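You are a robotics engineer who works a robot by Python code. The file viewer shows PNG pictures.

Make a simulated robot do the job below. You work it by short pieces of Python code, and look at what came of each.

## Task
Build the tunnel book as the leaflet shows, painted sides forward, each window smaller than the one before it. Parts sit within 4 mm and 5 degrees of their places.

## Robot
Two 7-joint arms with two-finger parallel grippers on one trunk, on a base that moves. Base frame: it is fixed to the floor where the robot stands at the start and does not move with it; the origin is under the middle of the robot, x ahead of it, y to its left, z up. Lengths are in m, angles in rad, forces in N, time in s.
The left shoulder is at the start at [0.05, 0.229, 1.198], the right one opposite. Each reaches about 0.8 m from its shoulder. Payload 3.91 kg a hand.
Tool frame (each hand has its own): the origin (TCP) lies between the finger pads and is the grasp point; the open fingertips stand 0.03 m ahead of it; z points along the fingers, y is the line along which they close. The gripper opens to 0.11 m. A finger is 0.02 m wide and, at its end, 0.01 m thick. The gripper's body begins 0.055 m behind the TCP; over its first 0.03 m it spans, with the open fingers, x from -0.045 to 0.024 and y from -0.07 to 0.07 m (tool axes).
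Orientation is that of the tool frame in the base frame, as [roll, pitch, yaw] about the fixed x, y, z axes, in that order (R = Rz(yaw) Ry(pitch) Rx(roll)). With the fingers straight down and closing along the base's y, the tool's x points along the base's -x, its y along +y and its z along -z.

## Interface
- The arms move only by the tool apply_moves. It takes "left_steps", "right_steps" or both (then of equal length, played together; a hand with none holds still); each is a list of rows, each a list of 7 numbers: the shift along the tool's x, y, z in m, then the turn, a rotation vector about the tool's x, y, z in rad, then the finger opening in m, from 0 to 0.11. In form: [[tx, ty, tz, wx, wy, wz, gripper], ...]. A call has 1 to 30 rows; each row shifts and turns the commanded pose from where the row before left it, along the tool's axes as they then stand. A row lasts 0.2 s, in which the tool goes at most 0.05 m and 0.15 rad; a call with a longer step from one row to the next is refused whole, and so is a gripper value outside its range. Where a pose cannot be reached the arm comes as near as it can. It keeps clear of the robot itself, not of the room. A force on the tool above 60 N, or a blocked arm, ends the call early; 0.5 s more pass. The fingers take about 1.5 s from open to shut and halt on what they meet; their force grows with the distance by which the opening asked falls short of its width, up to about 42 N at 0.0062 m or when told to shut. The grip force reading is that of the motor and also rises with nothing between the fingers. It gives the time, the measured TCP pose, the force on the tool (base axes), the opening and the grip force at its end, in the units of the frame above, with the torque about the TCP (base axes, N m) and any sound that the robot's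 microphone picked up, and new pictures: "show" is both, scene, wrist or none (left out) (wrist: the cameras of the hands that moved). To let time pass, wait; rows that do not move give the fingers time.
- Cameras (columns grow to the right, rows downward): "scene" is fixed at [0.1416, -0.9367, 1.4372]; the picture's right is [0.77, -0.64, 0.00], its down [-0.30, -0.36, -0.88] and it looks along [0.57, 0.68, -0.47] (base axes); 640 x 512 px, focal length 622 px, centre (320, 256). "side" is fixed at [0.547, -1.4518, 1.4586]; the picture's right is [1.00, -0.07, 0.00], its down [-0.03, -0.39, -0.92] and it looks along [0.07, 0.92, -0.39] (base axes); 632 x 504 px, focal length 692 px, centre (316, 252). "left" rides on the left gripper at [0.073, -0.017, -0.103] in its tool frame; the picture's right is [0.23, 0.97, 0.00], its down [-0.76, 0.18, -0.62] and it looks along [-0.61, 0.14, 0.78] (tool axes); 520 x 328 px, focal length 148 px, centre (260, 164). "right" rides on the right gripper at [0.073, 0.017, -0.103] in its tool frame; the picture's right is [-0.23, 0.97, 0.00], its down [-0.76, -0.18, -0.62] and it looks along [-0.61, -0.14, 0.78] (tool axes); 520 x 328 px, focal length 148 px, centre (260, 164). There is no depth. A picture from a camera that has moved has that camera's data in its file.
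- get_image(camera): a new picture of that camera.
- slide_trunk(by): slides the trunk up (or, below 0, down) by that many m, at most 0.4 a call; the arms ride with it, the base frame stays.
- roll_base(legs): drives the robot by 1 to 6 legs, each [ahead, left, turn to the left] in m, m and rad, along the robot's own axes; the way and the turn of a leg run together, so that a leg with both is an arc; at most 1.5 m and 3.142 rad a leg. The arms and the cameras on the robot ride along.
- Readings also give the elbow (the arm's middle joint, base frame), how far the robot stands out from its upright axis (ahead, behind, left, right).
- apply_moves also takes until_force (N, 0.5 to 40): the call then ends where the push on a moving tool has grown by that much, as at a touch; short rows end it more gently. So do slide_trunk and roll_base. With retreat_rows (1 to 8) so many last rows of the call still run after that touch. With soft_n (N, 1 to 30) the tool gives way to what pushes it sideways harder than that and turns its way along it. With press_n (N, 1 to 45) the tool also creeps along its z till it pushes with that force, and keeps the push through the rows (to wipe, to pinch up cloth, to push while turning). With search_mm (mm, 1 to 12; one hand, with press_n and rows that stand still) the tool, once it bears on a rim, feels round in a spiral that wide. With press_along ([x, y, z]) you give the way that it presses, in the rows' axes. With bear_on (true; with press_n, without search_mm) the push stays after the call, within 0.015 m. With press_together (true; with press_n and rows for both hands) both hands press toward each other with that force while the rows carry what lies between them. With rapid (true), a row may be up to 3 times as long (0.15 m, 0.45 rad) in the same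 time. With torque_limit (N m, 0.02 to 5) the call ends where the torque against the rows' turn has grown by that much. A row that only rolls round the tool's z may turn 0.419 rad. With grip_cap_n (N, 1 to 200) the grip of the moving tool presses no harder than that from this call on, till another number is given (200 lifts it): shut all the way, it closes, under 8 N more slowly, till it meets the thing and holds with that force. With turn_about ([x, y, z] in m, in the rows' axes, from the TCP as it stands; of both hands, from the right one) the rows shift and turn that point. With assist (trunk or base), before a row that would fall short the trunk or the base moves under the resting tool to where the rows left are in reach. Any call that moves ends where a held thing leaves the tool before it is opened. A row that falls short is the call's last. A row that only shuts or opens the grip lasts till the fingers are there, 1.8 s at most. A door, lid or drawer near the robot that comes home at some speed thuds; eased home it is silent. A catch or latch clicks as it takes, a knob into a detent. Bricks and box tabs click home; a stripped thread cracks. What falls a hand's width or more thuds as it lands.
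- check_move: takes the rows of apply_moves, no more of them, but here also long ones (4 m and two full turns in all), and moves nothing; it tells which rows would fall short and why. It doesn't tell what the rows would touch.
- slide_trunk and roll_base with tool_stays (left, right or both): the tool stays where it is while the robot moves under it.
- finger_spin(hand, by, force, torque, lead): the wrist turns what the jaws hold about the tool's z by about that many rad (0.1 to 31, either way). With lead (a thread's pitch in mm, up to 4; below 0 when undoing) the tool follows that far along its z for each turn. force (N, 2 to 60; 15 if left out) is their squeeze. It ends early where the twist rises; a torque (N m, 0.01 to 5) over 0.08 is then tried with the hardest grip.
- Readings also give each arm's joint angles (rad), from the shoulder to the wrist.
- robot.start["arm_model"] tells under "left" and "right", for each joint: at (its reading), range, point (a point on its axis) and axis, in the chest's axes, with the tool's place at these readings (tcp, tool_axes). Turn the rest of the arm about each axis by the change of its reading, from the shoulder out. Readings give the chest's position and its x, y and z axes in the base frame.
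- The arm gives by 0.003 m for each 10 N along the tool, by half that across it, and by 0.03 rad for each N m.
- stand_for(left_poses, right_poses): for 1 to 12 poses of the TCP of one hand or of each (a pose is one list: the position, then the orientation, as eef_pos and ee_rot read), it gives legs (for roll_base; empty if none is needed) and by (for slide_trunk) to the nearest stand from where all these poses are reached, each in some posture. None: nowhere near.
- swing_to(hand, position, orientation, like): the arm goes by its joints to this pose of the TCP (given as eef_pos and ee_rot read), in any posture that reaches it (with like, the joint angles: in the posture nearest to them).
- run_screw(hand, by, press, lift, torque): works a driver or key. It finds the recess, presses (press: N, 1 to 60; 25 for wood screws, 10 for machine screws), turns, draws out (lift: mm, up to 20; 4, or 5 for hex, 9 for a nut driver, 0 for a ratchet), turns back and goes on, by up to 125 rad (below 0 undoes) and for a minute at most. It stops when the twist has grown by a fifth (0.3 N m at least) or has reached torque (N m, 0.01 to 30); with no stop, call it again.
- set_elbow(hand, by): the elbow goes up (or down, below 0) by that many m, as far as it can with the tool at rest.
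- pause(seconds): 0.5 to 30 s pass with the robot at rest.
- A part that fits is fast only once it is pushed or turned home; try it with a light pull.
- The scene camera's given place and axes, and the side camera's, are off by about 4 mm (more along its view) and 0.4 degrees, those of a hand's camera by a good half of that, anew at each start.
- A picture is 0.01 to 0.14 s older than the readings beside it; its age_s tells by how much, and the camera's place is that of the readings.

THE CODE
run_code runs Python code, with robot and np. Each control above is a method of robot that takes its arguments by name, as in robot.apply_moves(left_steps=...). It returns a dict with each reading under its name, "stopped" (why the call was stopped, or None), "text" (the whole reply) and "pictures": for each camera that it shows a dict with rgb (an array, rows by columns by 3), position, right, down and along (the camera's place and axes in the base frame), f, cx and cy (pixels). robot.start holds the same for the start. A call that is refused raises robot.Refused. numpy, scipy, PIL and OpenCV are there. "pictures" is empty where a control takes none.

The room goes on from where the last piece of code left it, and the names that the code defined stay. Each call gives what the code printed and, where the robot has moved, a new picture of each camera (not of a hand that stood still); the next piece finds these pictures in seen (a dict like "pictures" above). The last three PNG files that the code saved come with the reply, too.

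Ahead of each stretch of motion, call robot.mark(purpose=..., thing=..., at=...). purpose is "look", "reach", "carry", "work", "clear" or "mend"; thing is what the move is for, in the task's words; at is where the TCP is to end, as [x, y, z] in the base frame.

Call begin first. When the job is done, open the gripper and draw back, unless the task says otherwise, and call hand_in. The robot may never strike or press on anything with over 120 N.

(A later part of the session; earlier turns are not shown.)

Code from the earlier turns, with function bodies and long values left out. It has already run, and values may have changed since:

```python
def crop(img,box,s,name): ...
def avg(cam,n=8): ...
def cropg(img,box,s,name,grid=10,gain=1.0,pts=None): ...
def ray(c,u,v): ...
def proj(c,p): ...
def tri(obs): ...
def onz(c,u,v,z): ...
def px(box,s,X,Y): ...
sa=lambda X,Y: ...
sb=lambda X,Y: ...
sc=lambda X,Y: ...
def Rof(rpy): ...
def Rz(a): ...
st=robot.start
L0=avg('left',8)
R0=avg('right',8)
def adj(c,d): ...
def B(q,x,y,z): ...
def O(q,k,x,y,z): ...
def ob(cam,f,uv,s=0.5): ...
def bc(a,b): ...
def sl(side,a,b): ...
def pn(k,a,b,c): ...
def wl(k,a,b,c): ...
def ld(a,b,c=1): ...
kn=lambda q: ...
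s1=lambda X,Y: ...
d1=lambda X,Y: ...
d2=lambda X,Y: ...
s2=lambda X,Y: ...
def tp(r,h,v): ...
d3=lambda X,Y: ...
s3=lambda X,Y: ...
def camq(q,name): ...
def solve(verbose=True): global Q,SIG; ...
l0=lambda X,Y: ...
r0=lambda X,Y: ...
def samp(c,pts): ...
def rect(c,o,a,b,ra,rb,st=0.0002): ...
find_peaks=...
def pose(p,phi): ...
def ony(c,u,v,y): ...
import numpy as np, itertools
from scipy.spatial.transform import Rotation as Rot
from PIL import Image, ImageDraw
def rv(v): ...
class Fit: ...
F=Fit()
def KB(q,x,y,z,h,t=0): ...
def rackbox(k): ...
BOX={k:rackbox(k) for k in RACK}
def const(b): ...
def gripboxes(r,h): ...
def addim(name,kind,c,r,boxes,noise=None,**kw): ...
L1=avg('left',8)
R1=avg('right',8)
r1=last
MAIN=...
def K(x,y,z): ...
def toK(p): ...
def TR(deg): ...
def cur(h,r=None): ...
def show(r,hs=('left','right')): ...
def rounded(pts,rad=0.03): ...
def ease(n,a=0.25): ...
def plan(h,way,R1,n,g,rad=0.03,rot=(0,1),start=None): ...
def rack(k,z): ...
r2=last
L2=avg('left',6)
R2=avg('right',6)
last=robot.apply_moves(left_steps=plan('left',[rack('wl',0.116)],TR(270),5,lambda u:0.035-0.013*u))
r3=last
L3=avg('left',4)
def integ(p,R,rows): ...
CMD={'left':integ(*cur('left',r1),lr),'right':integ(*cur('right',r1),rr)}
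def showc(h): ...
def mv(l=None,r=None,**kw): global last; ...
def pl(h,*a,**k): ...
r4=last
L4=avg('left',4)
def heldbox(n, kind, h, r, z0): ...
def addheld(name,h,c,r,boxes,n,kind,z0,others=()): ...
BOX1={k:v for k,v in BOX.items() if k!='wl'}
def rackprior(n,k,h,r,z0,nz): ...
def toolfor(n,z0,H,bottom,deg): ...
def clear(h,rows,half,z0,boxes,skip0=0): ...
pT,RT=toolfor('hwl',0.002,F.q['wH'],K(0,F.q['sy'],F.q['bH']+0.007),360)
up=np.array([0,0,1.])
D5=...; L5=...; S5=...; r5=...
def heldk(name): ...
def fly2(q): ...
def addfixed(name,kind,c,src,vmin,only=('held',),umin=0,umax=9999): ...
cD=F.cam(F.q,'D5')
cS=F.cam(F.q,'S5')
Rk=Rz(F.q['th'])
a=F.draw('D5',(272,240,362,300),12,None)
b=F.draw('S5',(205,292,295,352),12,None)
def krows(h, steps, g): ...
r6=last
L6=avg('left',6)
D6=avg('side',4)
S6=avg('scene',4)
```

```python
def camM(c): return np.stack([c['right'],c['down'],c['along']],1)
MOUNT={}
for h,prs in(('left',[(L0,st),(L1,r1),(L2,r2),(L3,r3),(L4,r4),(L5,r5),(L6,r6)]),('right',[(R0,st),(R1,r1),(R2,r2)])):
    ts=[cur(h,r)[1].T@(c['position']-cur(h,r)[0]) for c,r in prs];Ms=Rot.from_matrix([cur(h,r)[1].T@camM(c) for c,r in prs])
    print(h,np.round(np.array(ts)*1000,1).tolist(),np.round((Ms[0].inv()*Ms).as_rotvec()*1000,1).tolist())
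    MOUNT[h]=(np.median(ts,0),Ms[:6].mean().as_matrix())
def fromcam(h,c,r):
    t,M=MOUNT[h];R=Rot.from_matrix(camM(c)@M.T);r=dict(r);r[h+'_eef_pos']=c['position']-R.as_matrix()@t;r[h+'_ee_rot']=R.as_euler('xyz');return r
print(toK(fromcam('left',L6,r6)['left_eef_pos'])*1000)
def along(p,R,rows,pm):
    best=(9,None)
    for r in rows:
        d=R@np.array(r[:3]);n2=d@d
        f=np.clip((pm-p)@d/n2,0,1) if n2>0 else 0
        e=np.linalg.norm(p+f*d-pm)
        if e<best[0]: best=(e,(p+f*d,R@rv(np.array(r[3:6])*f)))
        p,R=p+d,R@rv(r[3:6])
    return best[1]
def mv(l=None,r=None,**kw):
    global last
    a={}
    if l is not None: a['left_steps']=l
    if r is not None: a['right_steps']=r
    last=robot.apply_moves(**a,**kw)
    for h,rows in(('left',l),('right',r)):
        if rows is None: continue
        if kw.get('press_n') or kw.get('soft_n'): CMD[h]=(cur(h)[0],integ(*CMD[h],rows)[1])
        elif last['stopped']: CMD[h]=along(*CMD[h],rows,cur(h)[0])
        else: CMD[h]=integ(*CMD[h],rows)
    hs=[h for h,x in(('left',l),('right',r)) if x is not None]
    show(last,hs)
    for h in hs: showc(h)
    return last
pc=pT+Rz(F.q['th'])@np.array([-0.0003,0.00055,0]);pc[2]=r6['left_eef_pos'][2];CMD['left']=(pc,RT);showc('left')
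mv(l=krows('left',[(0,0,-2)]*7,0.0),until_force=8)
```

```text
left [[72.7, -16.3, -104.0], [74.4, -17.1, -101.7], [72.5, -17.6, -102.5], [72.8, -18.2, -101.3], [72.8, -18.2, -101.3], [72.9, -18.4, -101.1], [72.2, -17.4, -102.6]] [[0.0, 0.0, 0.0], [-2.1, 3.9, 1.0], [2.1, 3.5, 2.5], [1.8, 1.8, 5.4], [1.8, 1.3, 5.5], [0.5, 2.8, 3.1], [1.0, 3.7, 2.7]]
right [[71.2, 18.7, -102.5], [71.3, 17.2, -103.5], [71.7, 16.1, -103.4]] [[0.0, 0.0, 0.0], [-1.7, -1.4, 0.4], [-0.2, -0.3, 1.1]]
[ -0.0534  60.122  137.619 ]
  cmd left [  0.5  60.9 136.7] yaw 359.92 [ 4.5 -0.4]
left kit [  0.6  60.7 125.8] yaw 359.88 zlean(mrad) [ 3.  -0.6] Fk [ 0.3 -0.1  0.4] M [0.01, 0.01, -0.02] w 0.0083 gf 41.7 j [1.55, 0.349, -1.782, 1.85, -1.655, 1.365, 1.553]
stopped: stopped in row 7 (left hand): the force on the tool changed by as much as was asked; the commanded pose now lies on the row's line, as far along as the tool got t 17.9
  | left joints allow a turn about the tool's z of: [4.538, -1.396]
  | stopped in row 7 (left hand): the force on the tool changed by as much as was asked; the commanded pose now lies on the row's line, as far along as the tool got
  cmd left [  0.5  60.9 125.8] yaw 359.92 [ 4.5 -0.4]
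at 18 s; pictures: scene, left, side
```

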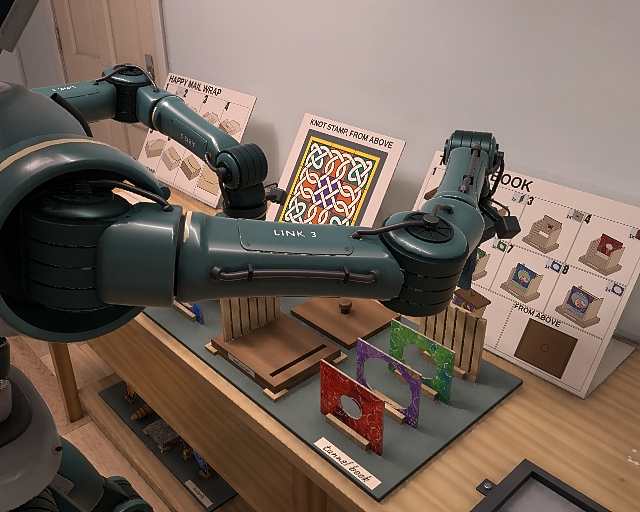

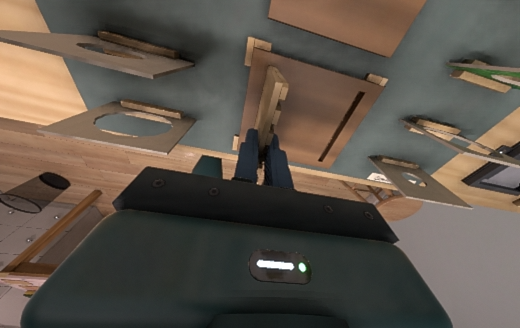

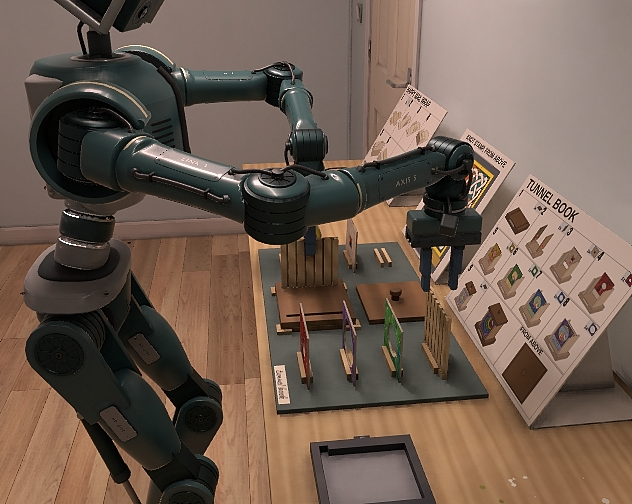

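```python
for h,prs in(('left',[(L0,st),(L1,r1),(L2,r2),(L3,r3),(L5,r5),(L6,r6)]),('right',[(R0,st),(R1,r1),(R2,r2)])):
    Ms=Rot.from_matrix([cur(h,r)[1].T@camM(c) for c,r in prs])
    MOUNT[h]=(np.array([0.073,-0.017 if h=='left' else 0.017,-0.103]),Ms.mean().as_matrix())
def merge(h,c,r):
    t,M=MOUNT[h];p,R=cur(h,r);Rc=Rot.from_matrix(camM(c)@M.T)
    Rm=Rot.from_matrix([R,Rc.as_matrix()]).mean();R=Rm.as_matrix()
    p=0.6*p+0.4*(c['position']-R@t)
    r=dict(r);r[h+'_eef_pos']=p;r[h+'_ee_rot']=Rm.as_euler('xyz')
    c=dict(c);c['position']=p+R@t;Mc=R@M;c['right'],c['down'],c['along']=Mc.T
    return c,r
def addhand(name,h,c,r,boxes,held=None):
    c,r=merge(h,c,r);nz='n'+name+'_';bx=dict(boxes)
    if held:
        f=heldbox(held[0],held[1],h,r,held[2]);bx['held']=lambda q:f(q,nz)
    F.par6(nz,0.0005,0.001)
    addim(name,'L' if h=='left' else 'R',c,r,bx);F.im[name]['r']=r
r7=last;L7=avg('left',6);D7=avg('side',4);S7=avg('scene',4)
for n in('D5','S5','D6','S6'): del F.im[n]
for k in [k for k in F.P if k.startswith('hwl_b')]: del F.P[k]
for n,h,c,r in[('L0','left',L0,st),('L1','left',L1,r1),('L2','left',L2,r2),('L3','left',L3,r3),('R0','right',R0,st),('R1','right',R1,r1),('R2','right',R2,r2)]:
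    o=F.im[n]['obs'];addhand(n,h,c,r,BOX);F.im[n]['obs']=o
for n,c,r in[('L5',L5,r5),('L6',L6,r6)]:
    o=F.im[n]['obs'];addhand(n,'left',c,r,BOX1,('hwl','w',0.002));F.im[n]['obs']=o
del F.im['L4']
for i in range(6): F.P[f'hwl{i}']=(F.P[f'hwl{i}'][0],[0.001,0.0005,0.001,0.004,0.003,0.004][i])
F.solve(4)
addhand('L7','left',L7,r7,BOX1,('hwl','w',0.002))
def lock(n,rngs=(2.0,1.5,1.2),first=('base','slotL','slotR','lid')):
    I=F.im[n];I['filt']=lambda e:e[0] in first;nz=I['noise']
    for rng in rngs[:2]: F.measure(n,rng);F.solve(2,names=[n],free=lambda k:k.startswith(nz))
    I['filt']=None
    for rng in rngs[1:]: F.measure(n,rng);F.solve(2,names=[n],free=lambda k:k.startswith(nz) or k.startswith('h'))
lock('L7')
for rng in(1.5,1.2):
    for n in F.im: F.measure(n,rng)
    F.solve(2)
print({n:I['rms'] for n,I in F.im.items()})
F.rep(MAIN);F.rep([f'{c}{i}' for c in'SDLR' for i in range(6)]);F.rep([f'hwl{i}' for i in range(6)])
for n in F.im:
    if n[0] in'LR': print(n,np.round(Fit.v6(F.q,F.im[n]['noise'])*1000,1))
for n in('L5','L6','L7'): heldk(n)
F.draw('L7',(200,0,520,210),5,'a.png');cropg(S7['rgb'],(205,292,295,352),12,'b.png',gain=1.4)
```

```text
{'S0': (707, 0.16643789430855888), 'D0': (644, 0.2521846626856542), 'L0': (167, 0.26996318576456985), 'R0': (31, 0.3503644860177414), 'L1': (677, 0.21592969421328878), 'R1': (400, 0.24140835250734743), 'L2': (340, 0.2164453485516153), 'R2': (506, 0.1612788966069387), 'L3': (352, 0.15598192283092036), 'L5': (723, 0.19667799548116485), 'L6': (754, 0.1853774521289555), 'L7': (696, 0.17809075073747496)}
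bx 629.5±0.2; by -243.0±0.2; th 47.4±1.0; z0 807.3±0.7; bL 139.5±0.2; bW 169.9±0.2; bH 21.9±0.1; sy 60.5±0.1; sL 115.9±0.4; sW 9.1±0.1; pW 118.7±0.2; pH 97.3±0.2; pT 3.1±0.0; wL 115.4±0.2; wH 115.5±0.2; wT 9.0±0.1; lL 134.0±0.3; lW 151.8±0.3; lH 10.6±0.2; rx0 -39.8±0.2; rdx 75.0±0.1; ry 215.0±0.3; lx 165.1±0.4
S0 0.0±1.0; S1 -2.1±1.1; S2 4.1±0.9; S3 2.7±0.7; S4 0.9±0.8; S5 -7.1±1.0; D0 2.3±1.4; D1 -2.6±1.4; D2 -0.9±1.3; D3 -3.4±0.9; D4 5.5±1.0; D5 0.5±1.0; L0 -1.0±0.2; L1 0.4±0.4; L2 -0.0±0.5; L3 1.6±0.6; L4 -0.4±0.7; L5 -5.1±0.9; R0 0.1±0.6; R1 -0.7±0.7; R2 0.4±0.7; R3 3.4±1.1; R4 1.9±1.1; R5 1.4±1.2
hwl0 0.2±0.3; hwl1 0.1±0.3; hwl2 -0.0±0.8; hwl3 0.2±3.3; hwl4 -4.0±2.3; hwl5 0.7±2.7
L0 [ 0.   0.3 -0.2  0.4  0.3  0.1]
R0 [ 0.1 -0.1  0.1 -0.1 -0.2 -0.1]
L1 [ 0.  -0.5  0.  -0.9  0.3  0.3]
R1 [-0.4  0.  -0.2 -0.4  0.7  0. ]
L2 [-0.1 -0.7  0.6 -0.6 -0.1 -0.3]
R2 [-0.1  0.3  0.1  0.2  0.7  0.1]
L3 [-0.1  0.8 -0.8 -0.  -0.1 -0.6]
L5 [ 0.9  0.2  0.2 -0.4  0.8  0.3]
L6 [-0.4 -0.2 -0.1 -0.2  0.2 -0.2]
L7 [-0.2 -0.1  0.4  0.2  0.2  0.7]
bottom centre [ 0.75 59.83 28.91] up lean [-4.2  1. ] long axis [1000.    -1.     4.2]
bottom centre [ 0.29 60.3  19.36] up lean [-3.1  1. ] long axis [1000.    -1.     3.1]
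bottom centre [ 0.29 60.5   9.05] up lean [ 0.8 -0.1] long axis [1000.    -2.    -0.8]
at 18 s; pictures: a.png, b.png
```

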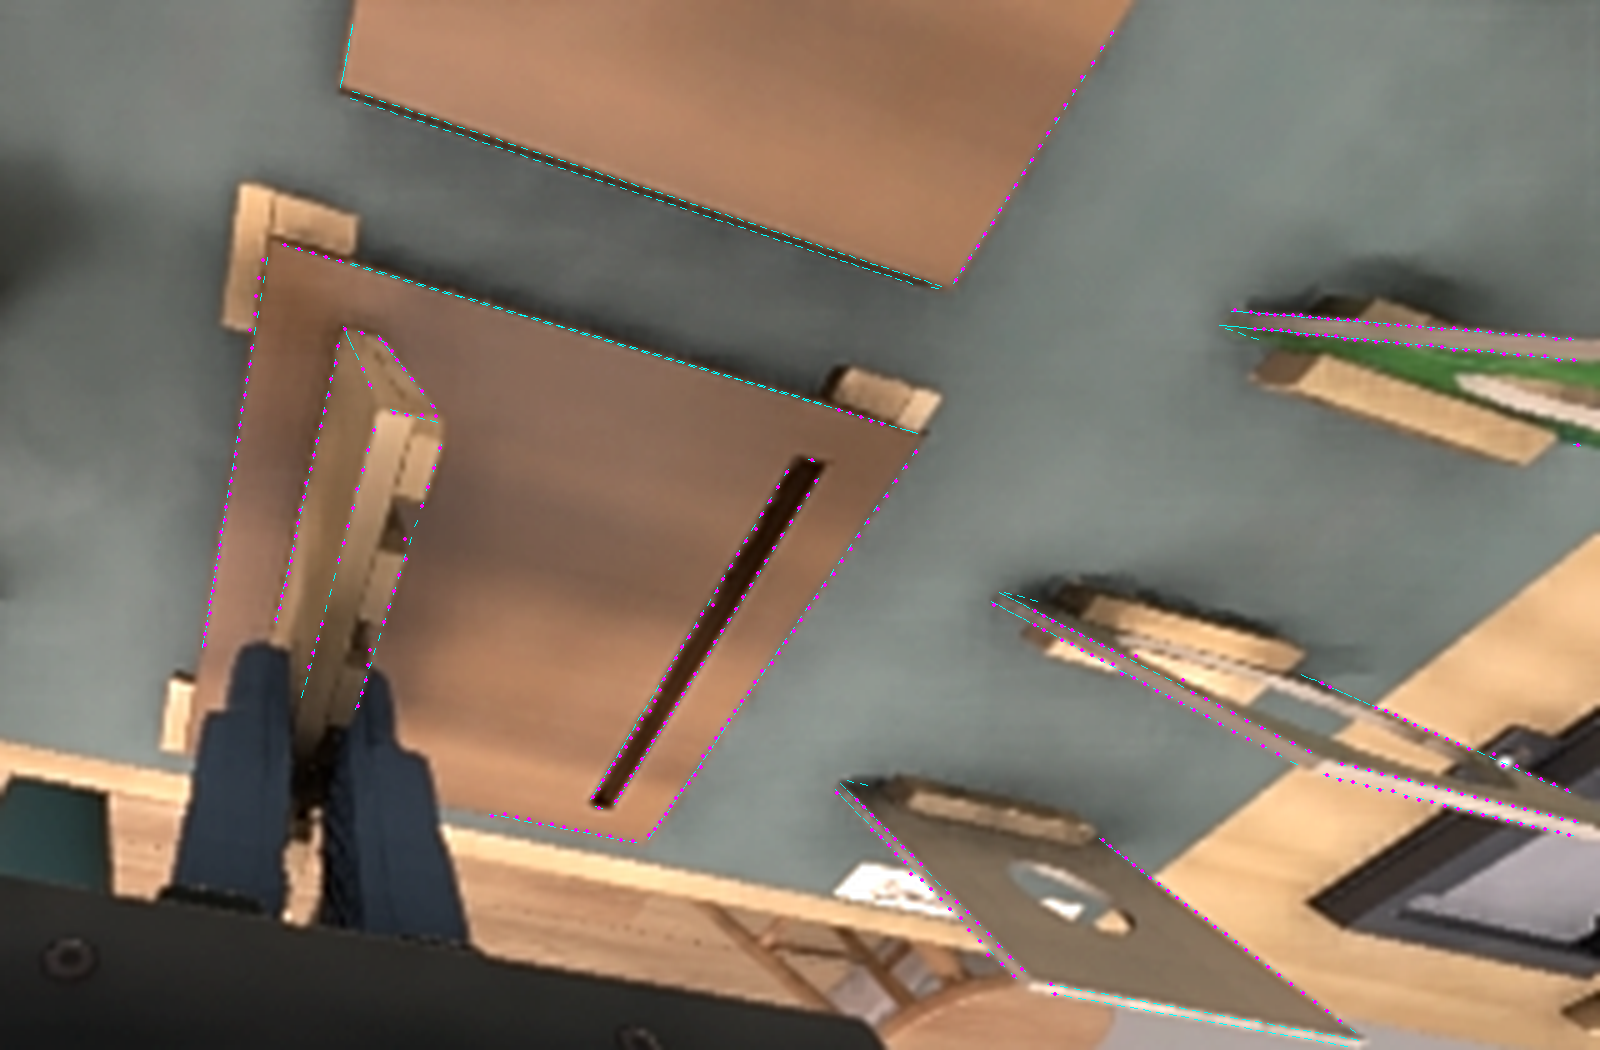

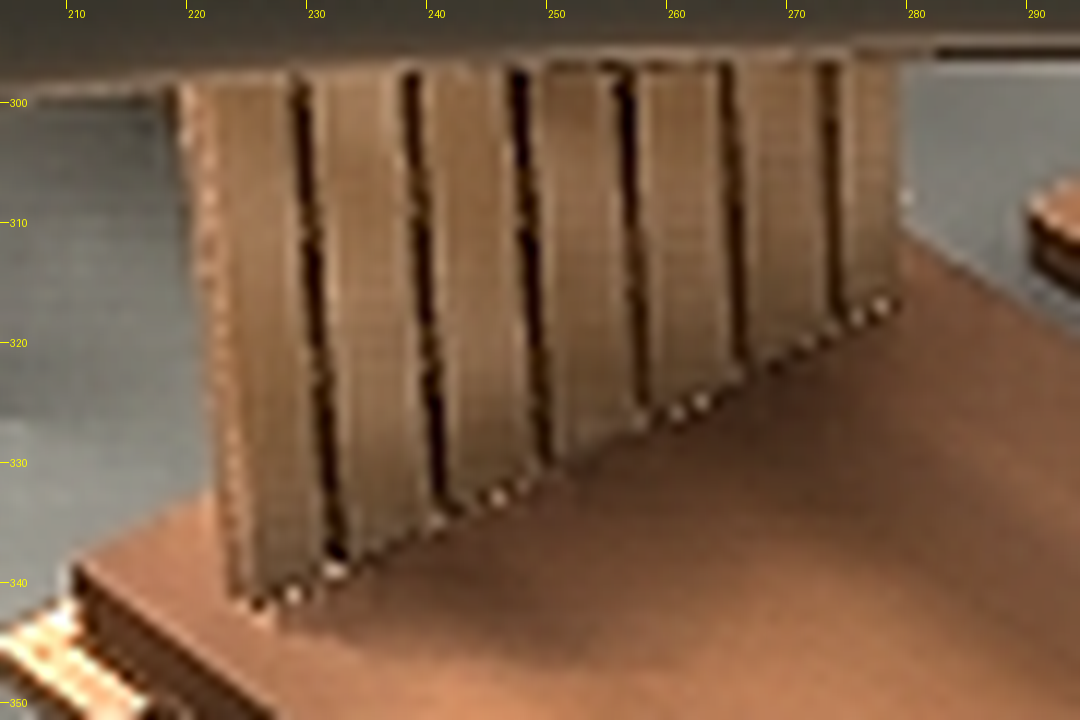

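```python
def still(n,g): return [[0,0,0,0,0,0,g]]*n
def fclear(h,rows,boxes,w=None,skip0=0):
    # clearance of the two fingers
    p,R=CMD[h];best={}
    for i,r in enumerate(rows):
        g=np.array([[x,s*(r[6]/2+y),z] for x in(-.01,0,.01) for s in(-1,1) for y,z in((0,.03),(.01,.03),(0,.01),(.017,.008),(.005,.03))])
        for f in(.33,.66,1):
            P=p+R@np.array(r[:3])*f+g@(R@rv(np.array(r[3:6])*f)).T
            for k,b in boxes.items():
                if k[0]=='_' or k.startswith('slot') or i<skip0: continue
                c,Rb,hh=b(F.q);d=np.linalg.norm(np.maximum(np.abs((P-c)@Rb)-hh,0),axis=1).min()
                if d<best.get(k,(9,0))[0]: best[k]=(round(float(d),4),i)
        p,R=p+R@np.array(r[:3]),R@rv(r[3:6])
    return {k:v for k,v in best.items() if v[0]<0.04}
def wallbox(n,sg):
    F.par(n+'_x',0,0.0005);F.par(n+'_y',0,0.0004);F.par(n+'_z',0.009,0.001);F.par(n+'_t',0,0.003);F.par(n+'_l',0,0.015)
    def f(q):
        h=np.array([q['wL']/2,q['wT']/2,q['wH']/2]);c,R,_=KB(q,q[n+'_x'],sg*q['sy']+q[n+'_y'],q[n+'_z'],h,q[n+'_t'])
        R=R@rv([-q[n+'_l'],0,0]);return c+R[:,2]*h[2],R,h
    return f
BOX2=dict(BOX1);BOX2['WL']=wallbox('WL',1);del BOX2['slotL']
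p0=CMD['left'][0];pf=K(0.114,0.215,0.147)
lrows=still(1,0.03)+pl('left',[p0+up*0.065,pf+up*0.04,pf],TR(270),17,0.03,rad=[0.025,0.04],rot=(0.17,0.95))
rrows=still(10,0.035)+pl('right',[rack('wr',0.116)],TR(270),8,lambda u:0.035-0.013*u)
cl=fclear('left',lrows,BOX2);print(cl,fclear('right',rrows,BOX2))
c=robot.check_move(left_steps=lrows,right_steps=rrows)['text'];print(c)
assert 'every row' in c and min(v[0] for v in cl.values())>0.008
robot.mark(purpose='clear',thing='left side wall',at=[float(x) for x in p0+up*0.065])
mv(l=lrows[:1])
robot.mark(purpose='reach',thing='right side wall and butterfly panel',at=[float(x) for x in rack('wr',0.116)])
mv(l=lrows[1:],r=rrows[1:])
r8=last;L8=avg('left',4);R8=avg('right',4)
addhand('L8','left',L8,r8,BOX2);addhand('R8','right',R8,r8,BOX2)
lock('R8');lock('L8',first=('base','lid','yellow','blue'))
for rng in(2,1.5,1.2): F.measure('L8',rng);F.solve(2)
F.rep(['fly2_x','fly2_y','fly2_t','fly2_l']);F.rep(['WL_'+s for s in'xyztl']);F.rep(MAIN[:4])
for n in('L8','R8'): print(n,np.round(Fit.v6(F.q,F.im[n]['noise'])*1000,1))
F.draw('L8',(180,0,460,200),5,'a.png');F.draw('R8',(180,0,460,200),5,'b.png')
```

```text
Traceback (most recent call last):
  File "code25", line 24, in <module>
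    lrows=still(1,0.03)+pl('left',[p0+up*0.065,pf+up*0.04,pf],TR(270),17,0.03,rad=[0.025,0.04],rot=(0.17,0.95))
                        ~~^^^^^^^^^^^^^^^^^^^^^^^^^^^^^^^^^^^^^^^^^^^^^^^^^^^^^^^^^^^^^^^^^^^^^^^^^^^^^^^^^^^^^
  File "code16", line 28, in pl
    def pl(h,*a,**k): return plan(h,*a,start=CMD[h],**k)
                             ~~~~^^^^^^^^^^^^^^^^^^^^^^^
  File "code12", line 37, in plan
    a=np.array(rows);assert np.linalg.norm(a[:,:3],axis=1).max()<=0.05 and np.linalg.norm(a[:,3:6],axis=1).max()<=0.15,(np.linalg.norm(a[:,:3],axis=1).max(),np.linalg.norm(a[:,3:6],axis=1).max())
                            ^^^^^^^^^^^^^^^^^^^^^^^^^^^^^^^^^^^^^^^^^^^^^^^^^^^^^^^^^^^^^^^^^^^^^^^^^^^^^^^^^^^^^^^^^^
AssertionError: (np.float64(0.0213202585620864), np.float64(0.15766754555987283))
at 18 s; pictures: none, as the robot has not moved
```

```python
lrows=still(1,0.03)+pl('left',[p0+up*0.065,pf+up*0.04,pf],TR(270),19,0.03,rad=[0.025,0.04],rot=(0.17,0.97))
rrows=still(12,0.035)+pl('right',[rack('wr',0.116)],TR(270),8,lambda u:0.035-0.013*u)
cl=fclear('left',lrows,BOX2);print(cl,fclear('right',rrows,BOX2))
c=robot.check_move(left_steps=lrows,right_steps=rrows)['text'];print(c)
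assert 'every row' in c and min(v[0] for v in cl.values())>0.008
robot.mark(purpose='clear',thing='left side wall',at=[float(x) for x in p0+up*0.065])
mv(l=lrows[:1])
robot.mark(purpose='reach',thing='right side wall and butterfly panel',at=[float(x) for x in rack('wr',0.116)])
mv(l=lrows[1:],r=rrows[1:])
r8=last;L8=avg('left',4);R8=avg('right',4)
addhand('L8','left',L8,r8,BOX2);addhand('R8','right',R8,r8,BOX2)
lock('R8');lock('L8',first=('base','lid','yellow','blue'))
for rng in(2,1.5,1.2): F.measure('L8',rng);F.solve(2)
F.rep(['fly2_x','fly2_y','fly2_t','fly2_l']);F.rep(['WL_'+s for s in'xyztl']);F.rep(MAIN[:4])
for n in('L8','R8'): print(n,np.round(Fit.v6(F.q,F.im[n]['noise'])*1000,1))
F.draw('L8',(180,0,460,200),5,'a.png');F.draw('R8',(180,0,460,200),5,'b.png')
```

```text
{'fly': (0.0239, 19), 'WL': (0.0101, 4)} {'wr': (0.0065, 19)}
every row is in reach
left kit [  0.8  60.9 126.2] yaw 359.87 zlean(mrad) [ 3.  -0.6] Fk [ 0.3 -0.  -0.6] M [-0.03, 0.0, 0.01] w 0.0303 gf 0.0 j [1.55, 0.349, -1.782, 1.848, -1.655, 1.365, 1.553]
stopped: None t 18.4
  | left_mean force: [-0.23, -0.11, 0.05]
  | right_mean force: [0.51, 0.19, -0.27]
  | left joints allow a turn about the tool's z of: [4.538, -1.396]
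  cmd left [  0.6  60.9 126.2] yaw 359.90 [ 4.5 -0.4]
left kit [113.8 215.  148.3] yaw 270.31 zlean(mrad) [1.6 1. ] Fk [0.1 0.1 0.8] M [-0.05, 0.02, 0.02] w 0.0303 gf 0.1 j [1.564, 0.689, -1.724, 1.632, -1.587, 1.414, -0.578]
right kit [ 183.9 -214.9  116.7] yaw 270.08 zlean(mrad) [-4.6 -0. ] Fk [ 0.5 -0.  -0.5] M [0.02, 0.01, 0.02] w 0.0227 gf 0.1 j [1.292, 0.559, -1.332, 1.112, 1.321, -1.546, -1.089]
stopped: None t 22.8
  | left joints allow a turn about the tool's z of: [2.269, -3.491]
  | right joints allow a turn about the tool's z of: [4.189, -1.92]
  cmd left [114. 215. 147.] yaw 270.00 [-0.  0.]
  cmd right [ 185.2 -214.9  116. ] yaw 270.00 [-0. -0.]
fly2_x 0.1±0.4; fly2_y 0.7±0.9; fly2_t -3.0±3.2; fly2_l 36.7±3.9
WL_x 0.0±0.5; WL_y -0.1±0.3; WL_z 9.0±1.0; WL_t 0.2±2.9; WL_l -5.6±9.0
bx 629.4±0.2; by -243.0±0.2; th 47.2±1.0; z0 807.2±0.7
L8 [-0.1 -0.5 -0.  -0.3 -0.4  0.2]
R8 [ 0.5 -0.4 -0.  -0.3 -0.1  0.8]
at 23 s; pictures: scene, right, left, side, a.png, b.png
```

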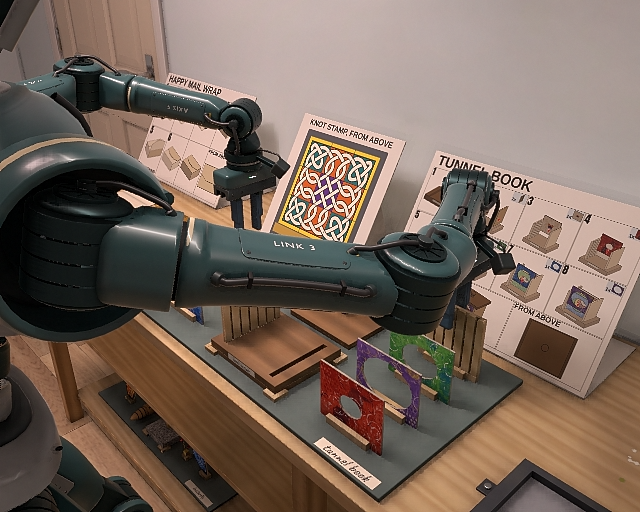

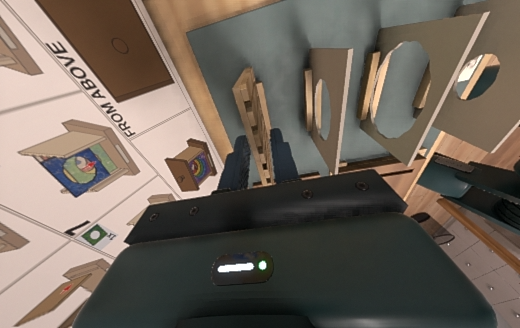

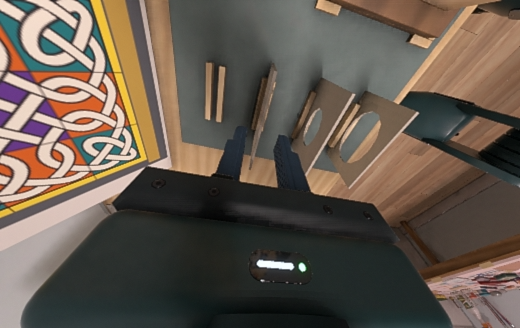

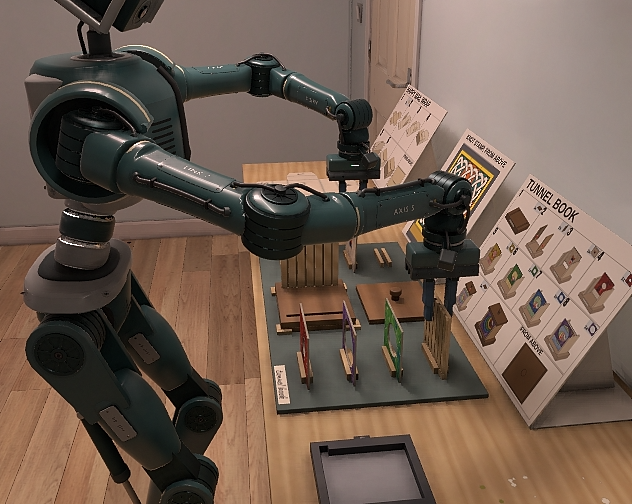

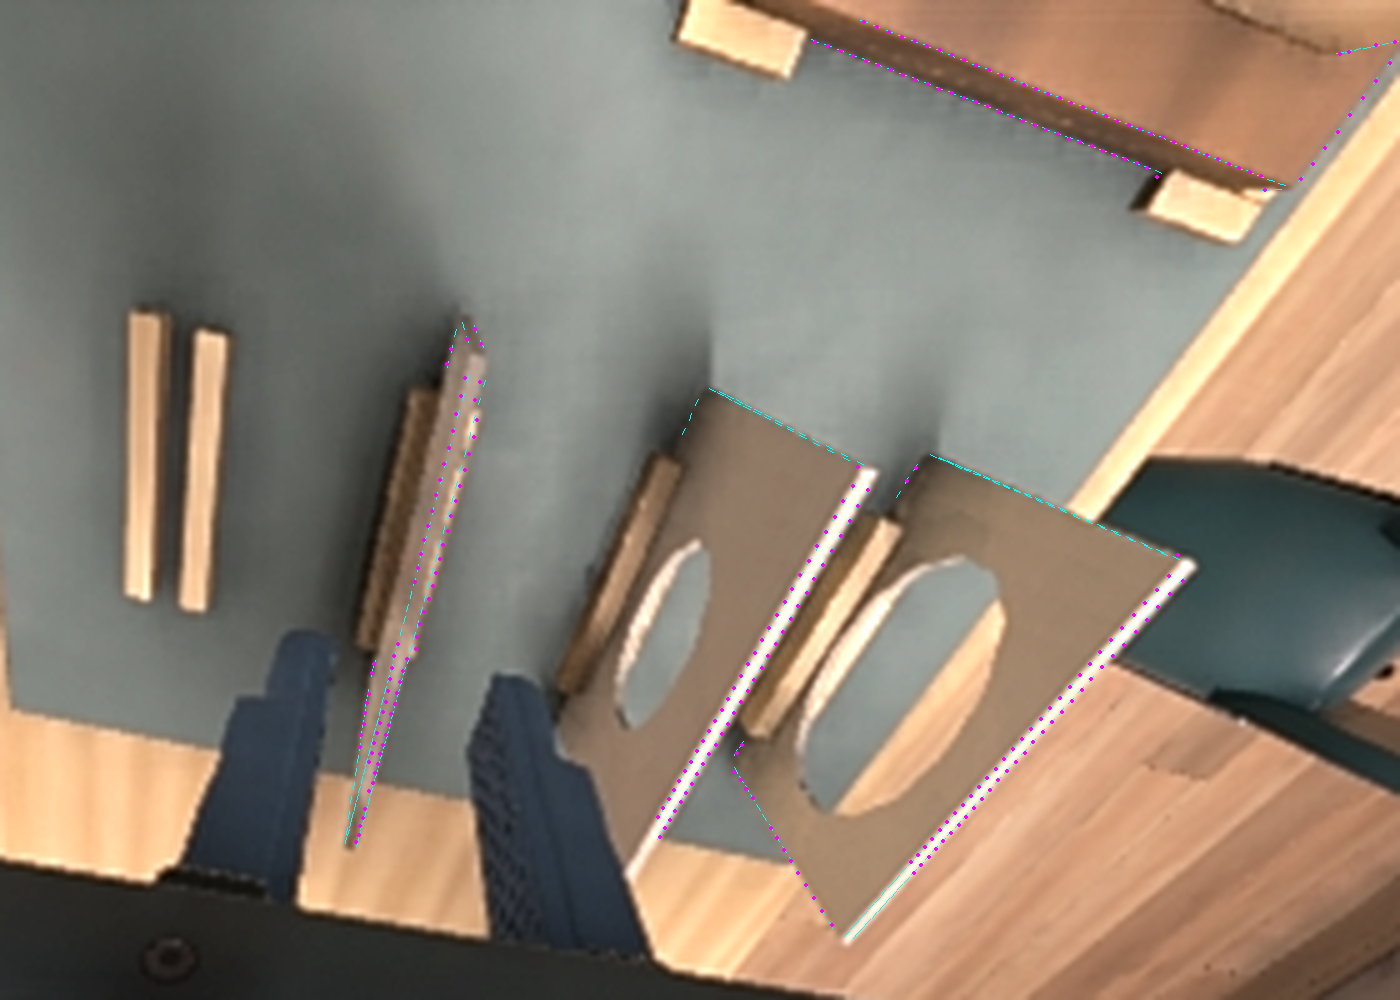

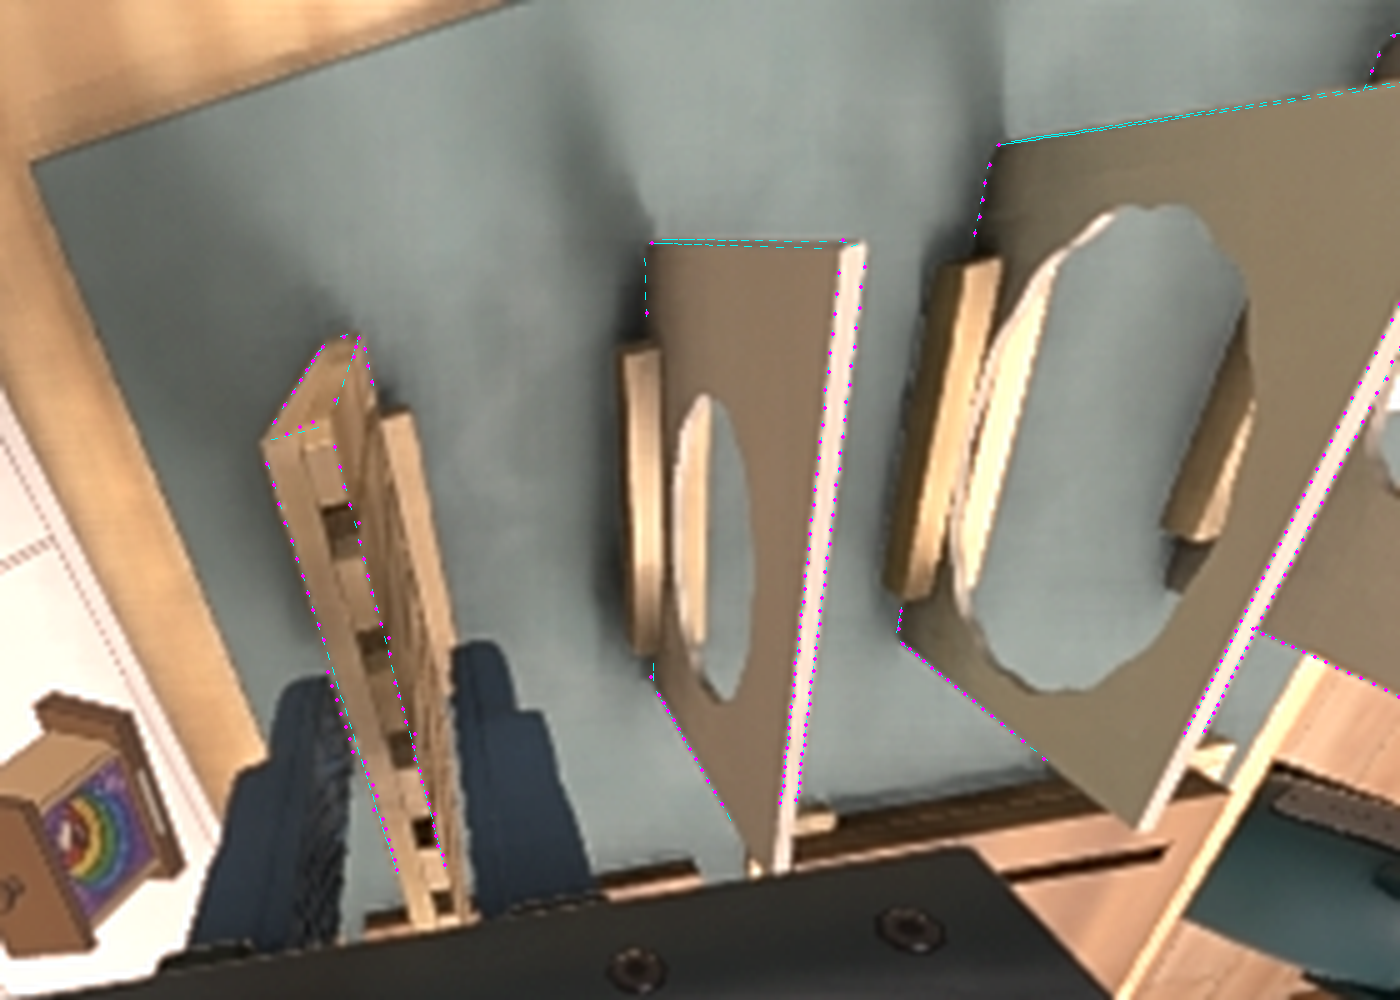

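```python
def rackprior(n,h,name,top,z0,rot=None):
    r=F.im[name]['r'];p,R=cur(h,r);e=Fit.v6(F.q,F.im[name]['noise']);p=p+e[:3];R=rv(e[3:])@R
    d=R.T@(top-p)-[0,0,z0];w=Rot.from_matrix(R.T@TR(270)).as_rotvec()
    for i,(m,s) in enumerate([(d[0],0.0006),(0,0.0004),(d[2],0.0005),(0,0.004),(w[1],0.002),(0,0.004)]): F.par(f'{n}{i}',m,s)
    print('prior',d*1000,w*1000)
rackprior('hwr','right','R8',rack('wr',F.q['wH']),0.002)
BOX3={k:v for k,v in BOX2.items() if k!='wr'}
pT,RT=toolfor('hwr',0.002,F.q['wH'],K(0,-F.q['sy'],F.q['bH']+0.005),180)
p0=CMD['right'][0]
rows=pl('right',[p0+up*0.09,K(0.14,-0.10,0.245),pT+up*0.06,pT],RT,23,0.0,rad=[0.05,0.06,0.04],rot=(0.22,0.9))
cl=clear('right',rows,[0.058,0.0045,0.1154],0.002,BOX3);print(cl)
c=robot.check_move(right_steps=rows)['text'];print(c)
assert 'every row' in c and min([v[0] for k,v in cl.items() if k!='base']+[1])>0.018
robot.mark(purpose='reach',thing='right side wall',at=[float(x) for x in p0])
mv(r=still(1,0.0))
assert 0.006<last['right_grip_width']<0.011
robot.mark(purpose='carry',thing='right side wall',at=[float(x) for x in pT])
mv(r=rows)
r9=last;R9=avg('right',6);D9=avg('side',4);S9=avg('scene',4)
addhand('R9','right',R9,r9,BOX3,('hwr','w',0.002));lock('R9')
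for rng in(1.5,1.2): F.measure('R9',rng);F.solve(2)
F.rep([f'hwr{i}' for i in range(6)]);F.rep([f'nR9_{i}' for i in range(6)]);F.rep(['WL_'+s for s in'xyztl']);F.rep(MAIN[:4]);heldk('R9')
F.draw('R9',(200,0,520,210),5,'a.png');F.draw('R9',(0,0,260,210),5,'b.png')
```

```text
prior [-0.4944 -0.2387 -0.722 ] [ 2.3231 -0.4923  1.8532]
{'purple': (np.float64(0.036), 13), 'green': (np.float64(0.0192), 10), 'base': (np.float64(0.0044), 22)}
every row is in reach
right kit [ 184.1 -215.   117. ] yaw 270.09 zlean(mrad) [-2.6 -0. ] Fk [ 0.5 -0.1 -0.3] M [0.0, -0.03, -0.06] w 0.0084 gf 41.8 j [1.292, 0.56, -1.332, 1.112, 1.321, -1.546, -1.089]
stopped: None t 23.4
  | left_mean force: [0.12, -0.21, -0.05]
  | right_mean force: [0.09, -0.01, 0.3]
  | right joints allow a turn about the tool's z of: [4.189, -1.92]
  cmd right [ 185.3 -215.   116.1] yaw 270.01 [-0. -0.]
right kit [ -0.3 -61.9 143.8] yaw 180.08 zlean(mrad) [2.  1.6] Fk [-0.3 -0.3 -0.4] M [0.01, 0.05, 0.03] w 0.0082 gf 42.0 j [1.236, 0.586, -1.379, 1.976, 1.314, -1.681, 1.302]
stopped: None t 28.4
  | right joints allow a turn about the tool's z of: [1.745, -4.363]
  cmd right [ -0.5 -60.5 143.7] yaw 180.00 [-0.5  0. ]
hwr0 -0.4±0.3; hwr1 -0.1±0.3; hwr2 -0.9±0.5; hwr3 0.9±2.8; hwr4 -0.6±1.9; hwr5 -1.0±3.1
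nR9_0 -0.3±0.3; nR9_1 -0.1±0.3; nR9_2 0.8±0.3; nR9_3 -0.8±0.8; nR9_4 0.5±0.8; nR9_5 0.3±0.6
WL_x 0.0±0.2; WL_y -0.3±0.2; WL_z 10.4±0.4; WL_t -0.6±1.4; WL_l 2.9±4.3
bx 629.4±0.2; by -243.0±0.2; th 47.1±0.9; z0 806.9±0.6
bottom centre [  0.56 -62.01  27.54] up lean [-1.7  1.8] long axis [-1000.     -2.5    -1.7]
at 28 s; pictures: scene, right, side, a.png, b.png
```

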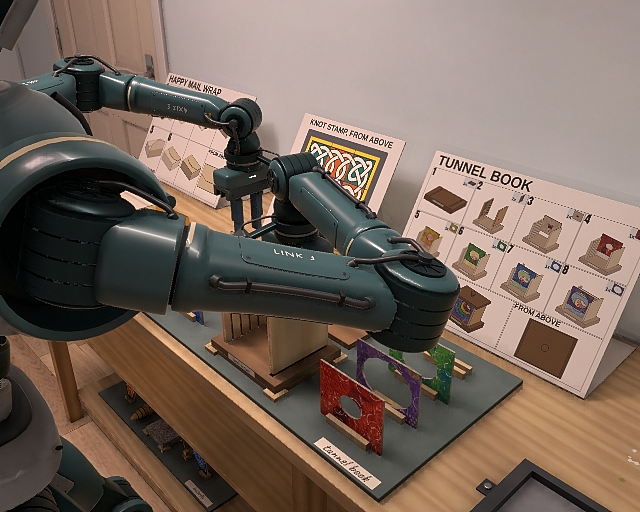

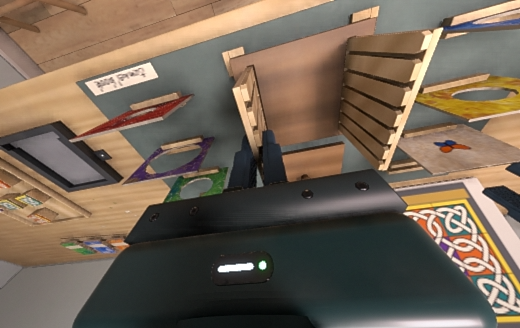

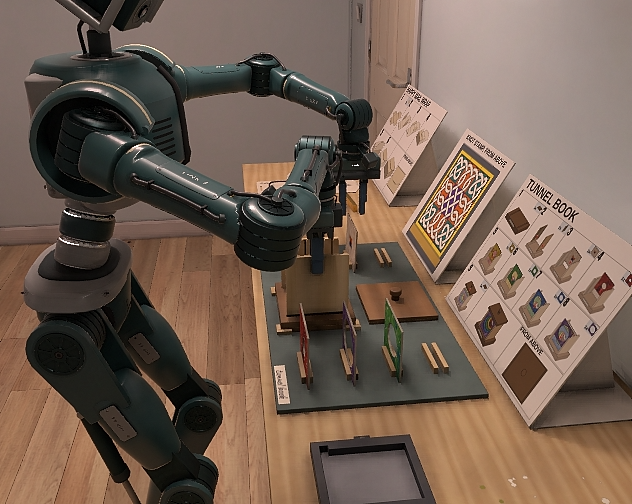

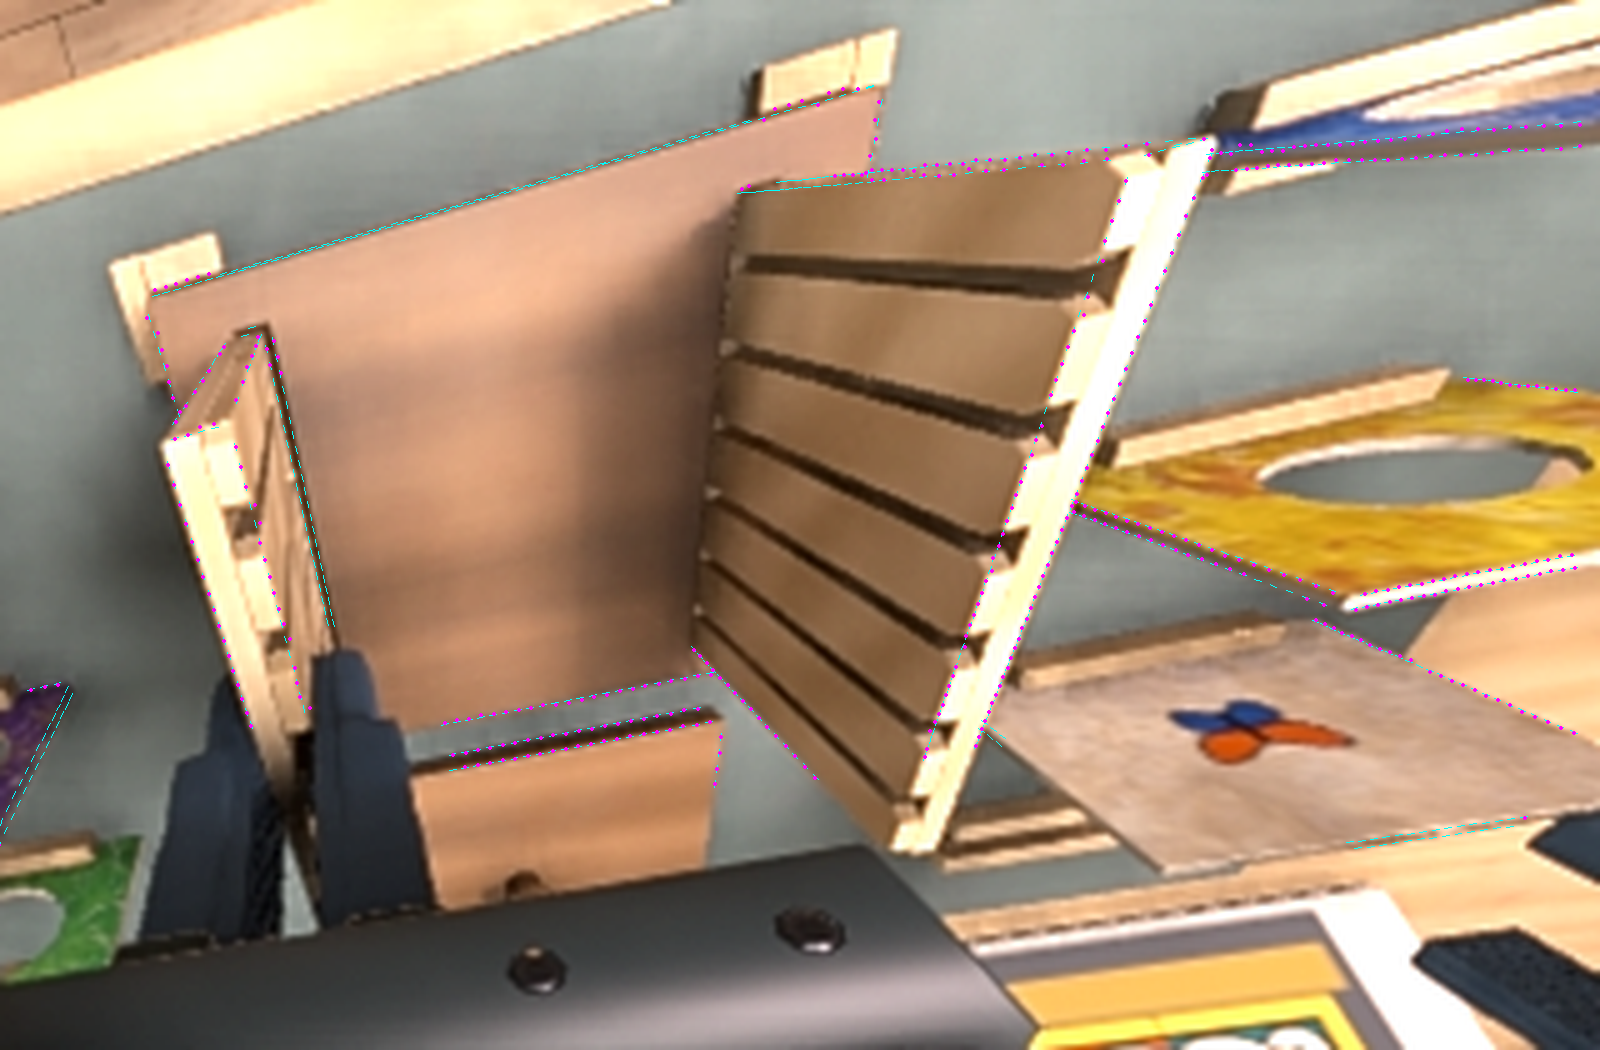

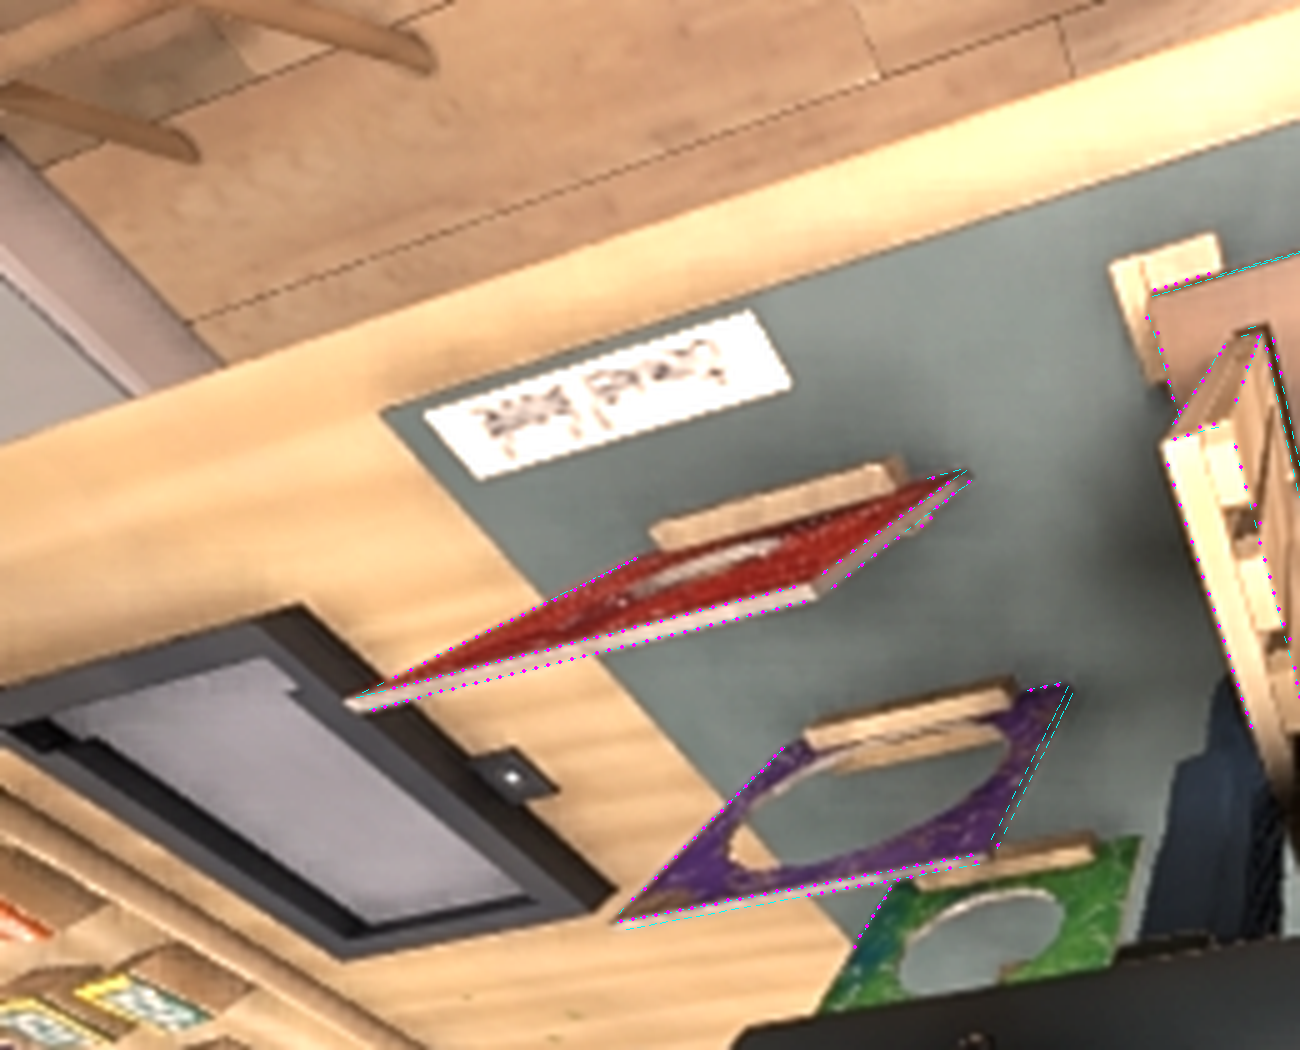

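```python
F.im['R9']['skip']=('purple',)
F.measure('R9',1.5);F.solve(3);heldk('R9');F.rep([f'nR9_{i}' for i in range(6)])
addfixed('D9','D',D9,'R9',275);addfixed('S9','S',S9,'R9',326)
for rng in(1.2,1.0):
    F.measure('D9',rng);F.measure('S9',rng);F.solve(2)
heldk('R9');F.rep([f'hwr{i}' for i in range(6)]);F.rep([f'nR9_{i}' for i in range(6)]);F.rep(MAIN)
a=F.draw('D9',(272,265,362,325),12,None);b=F.draw('S9',(250,320,340,385),12,None)
Image.fromarray(np.vstack([np.array(a),np.array(b)])).save('b.png')
cropg(R9['rgb'],(370,15,460,130),12,'a.png',gain=0.95)
```

```text
bottom centre [  0.6  -61.86  27.43] up lean [-1.9  0.8] long axis [-1000.     -2.4    -1.9]
nR9_0 -0.2±0.3; nR9_1 -0.1±0.3; nR9_2 0.7±0.3; nR9_3 -0.4±0.8; nR9_4 0.5±0.8; nR9_5 0.3±0.6
bottom centre [  0.72 -61.92  27.39] up lean [-2.4  1.3] long axis [-1000.     -1.2    -2.4]
hwr0 -0.4±0.3; hwr1 -0.1±0.3; hwr2 -0.8±0.4; hwr3 0.6±2.6; hwr4 -1.1±1.6; hwr5 0.3±2.6
nR9_0 -0.2±0.3; nR9_1 -0.1±0.3; nR9_2 0.7±0.3; nR9_3 -0.5±0.8; nR9_4 0.4±0.8; nR9_5 0.2±0.6
bx 629.4±0.2; by -243.0±0.2; th 47.1±0.9; z0 806.9±0.5; bL 139.7±0.2; bW 169.9±0.2; bH 21.9±0.1; sy 60.5±0.1; sL 116.0±0.4; sW 9.1±0.1; pW 118.7±0.2; pH 97.2±0.2; pT 3.1±0.0; wL 115.6±0.2; wH 115.6±0.2; wT 9.0±0.0; lL 134.1±0.3; lW 151.9±0.2; lH 10.5±0.1; rx0 -39.8±0.2; rdx 75.0±0.1; ry 215.0±0.2; lx 165.3±0.4
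at 28 s; pictures: b.png, a.png
```

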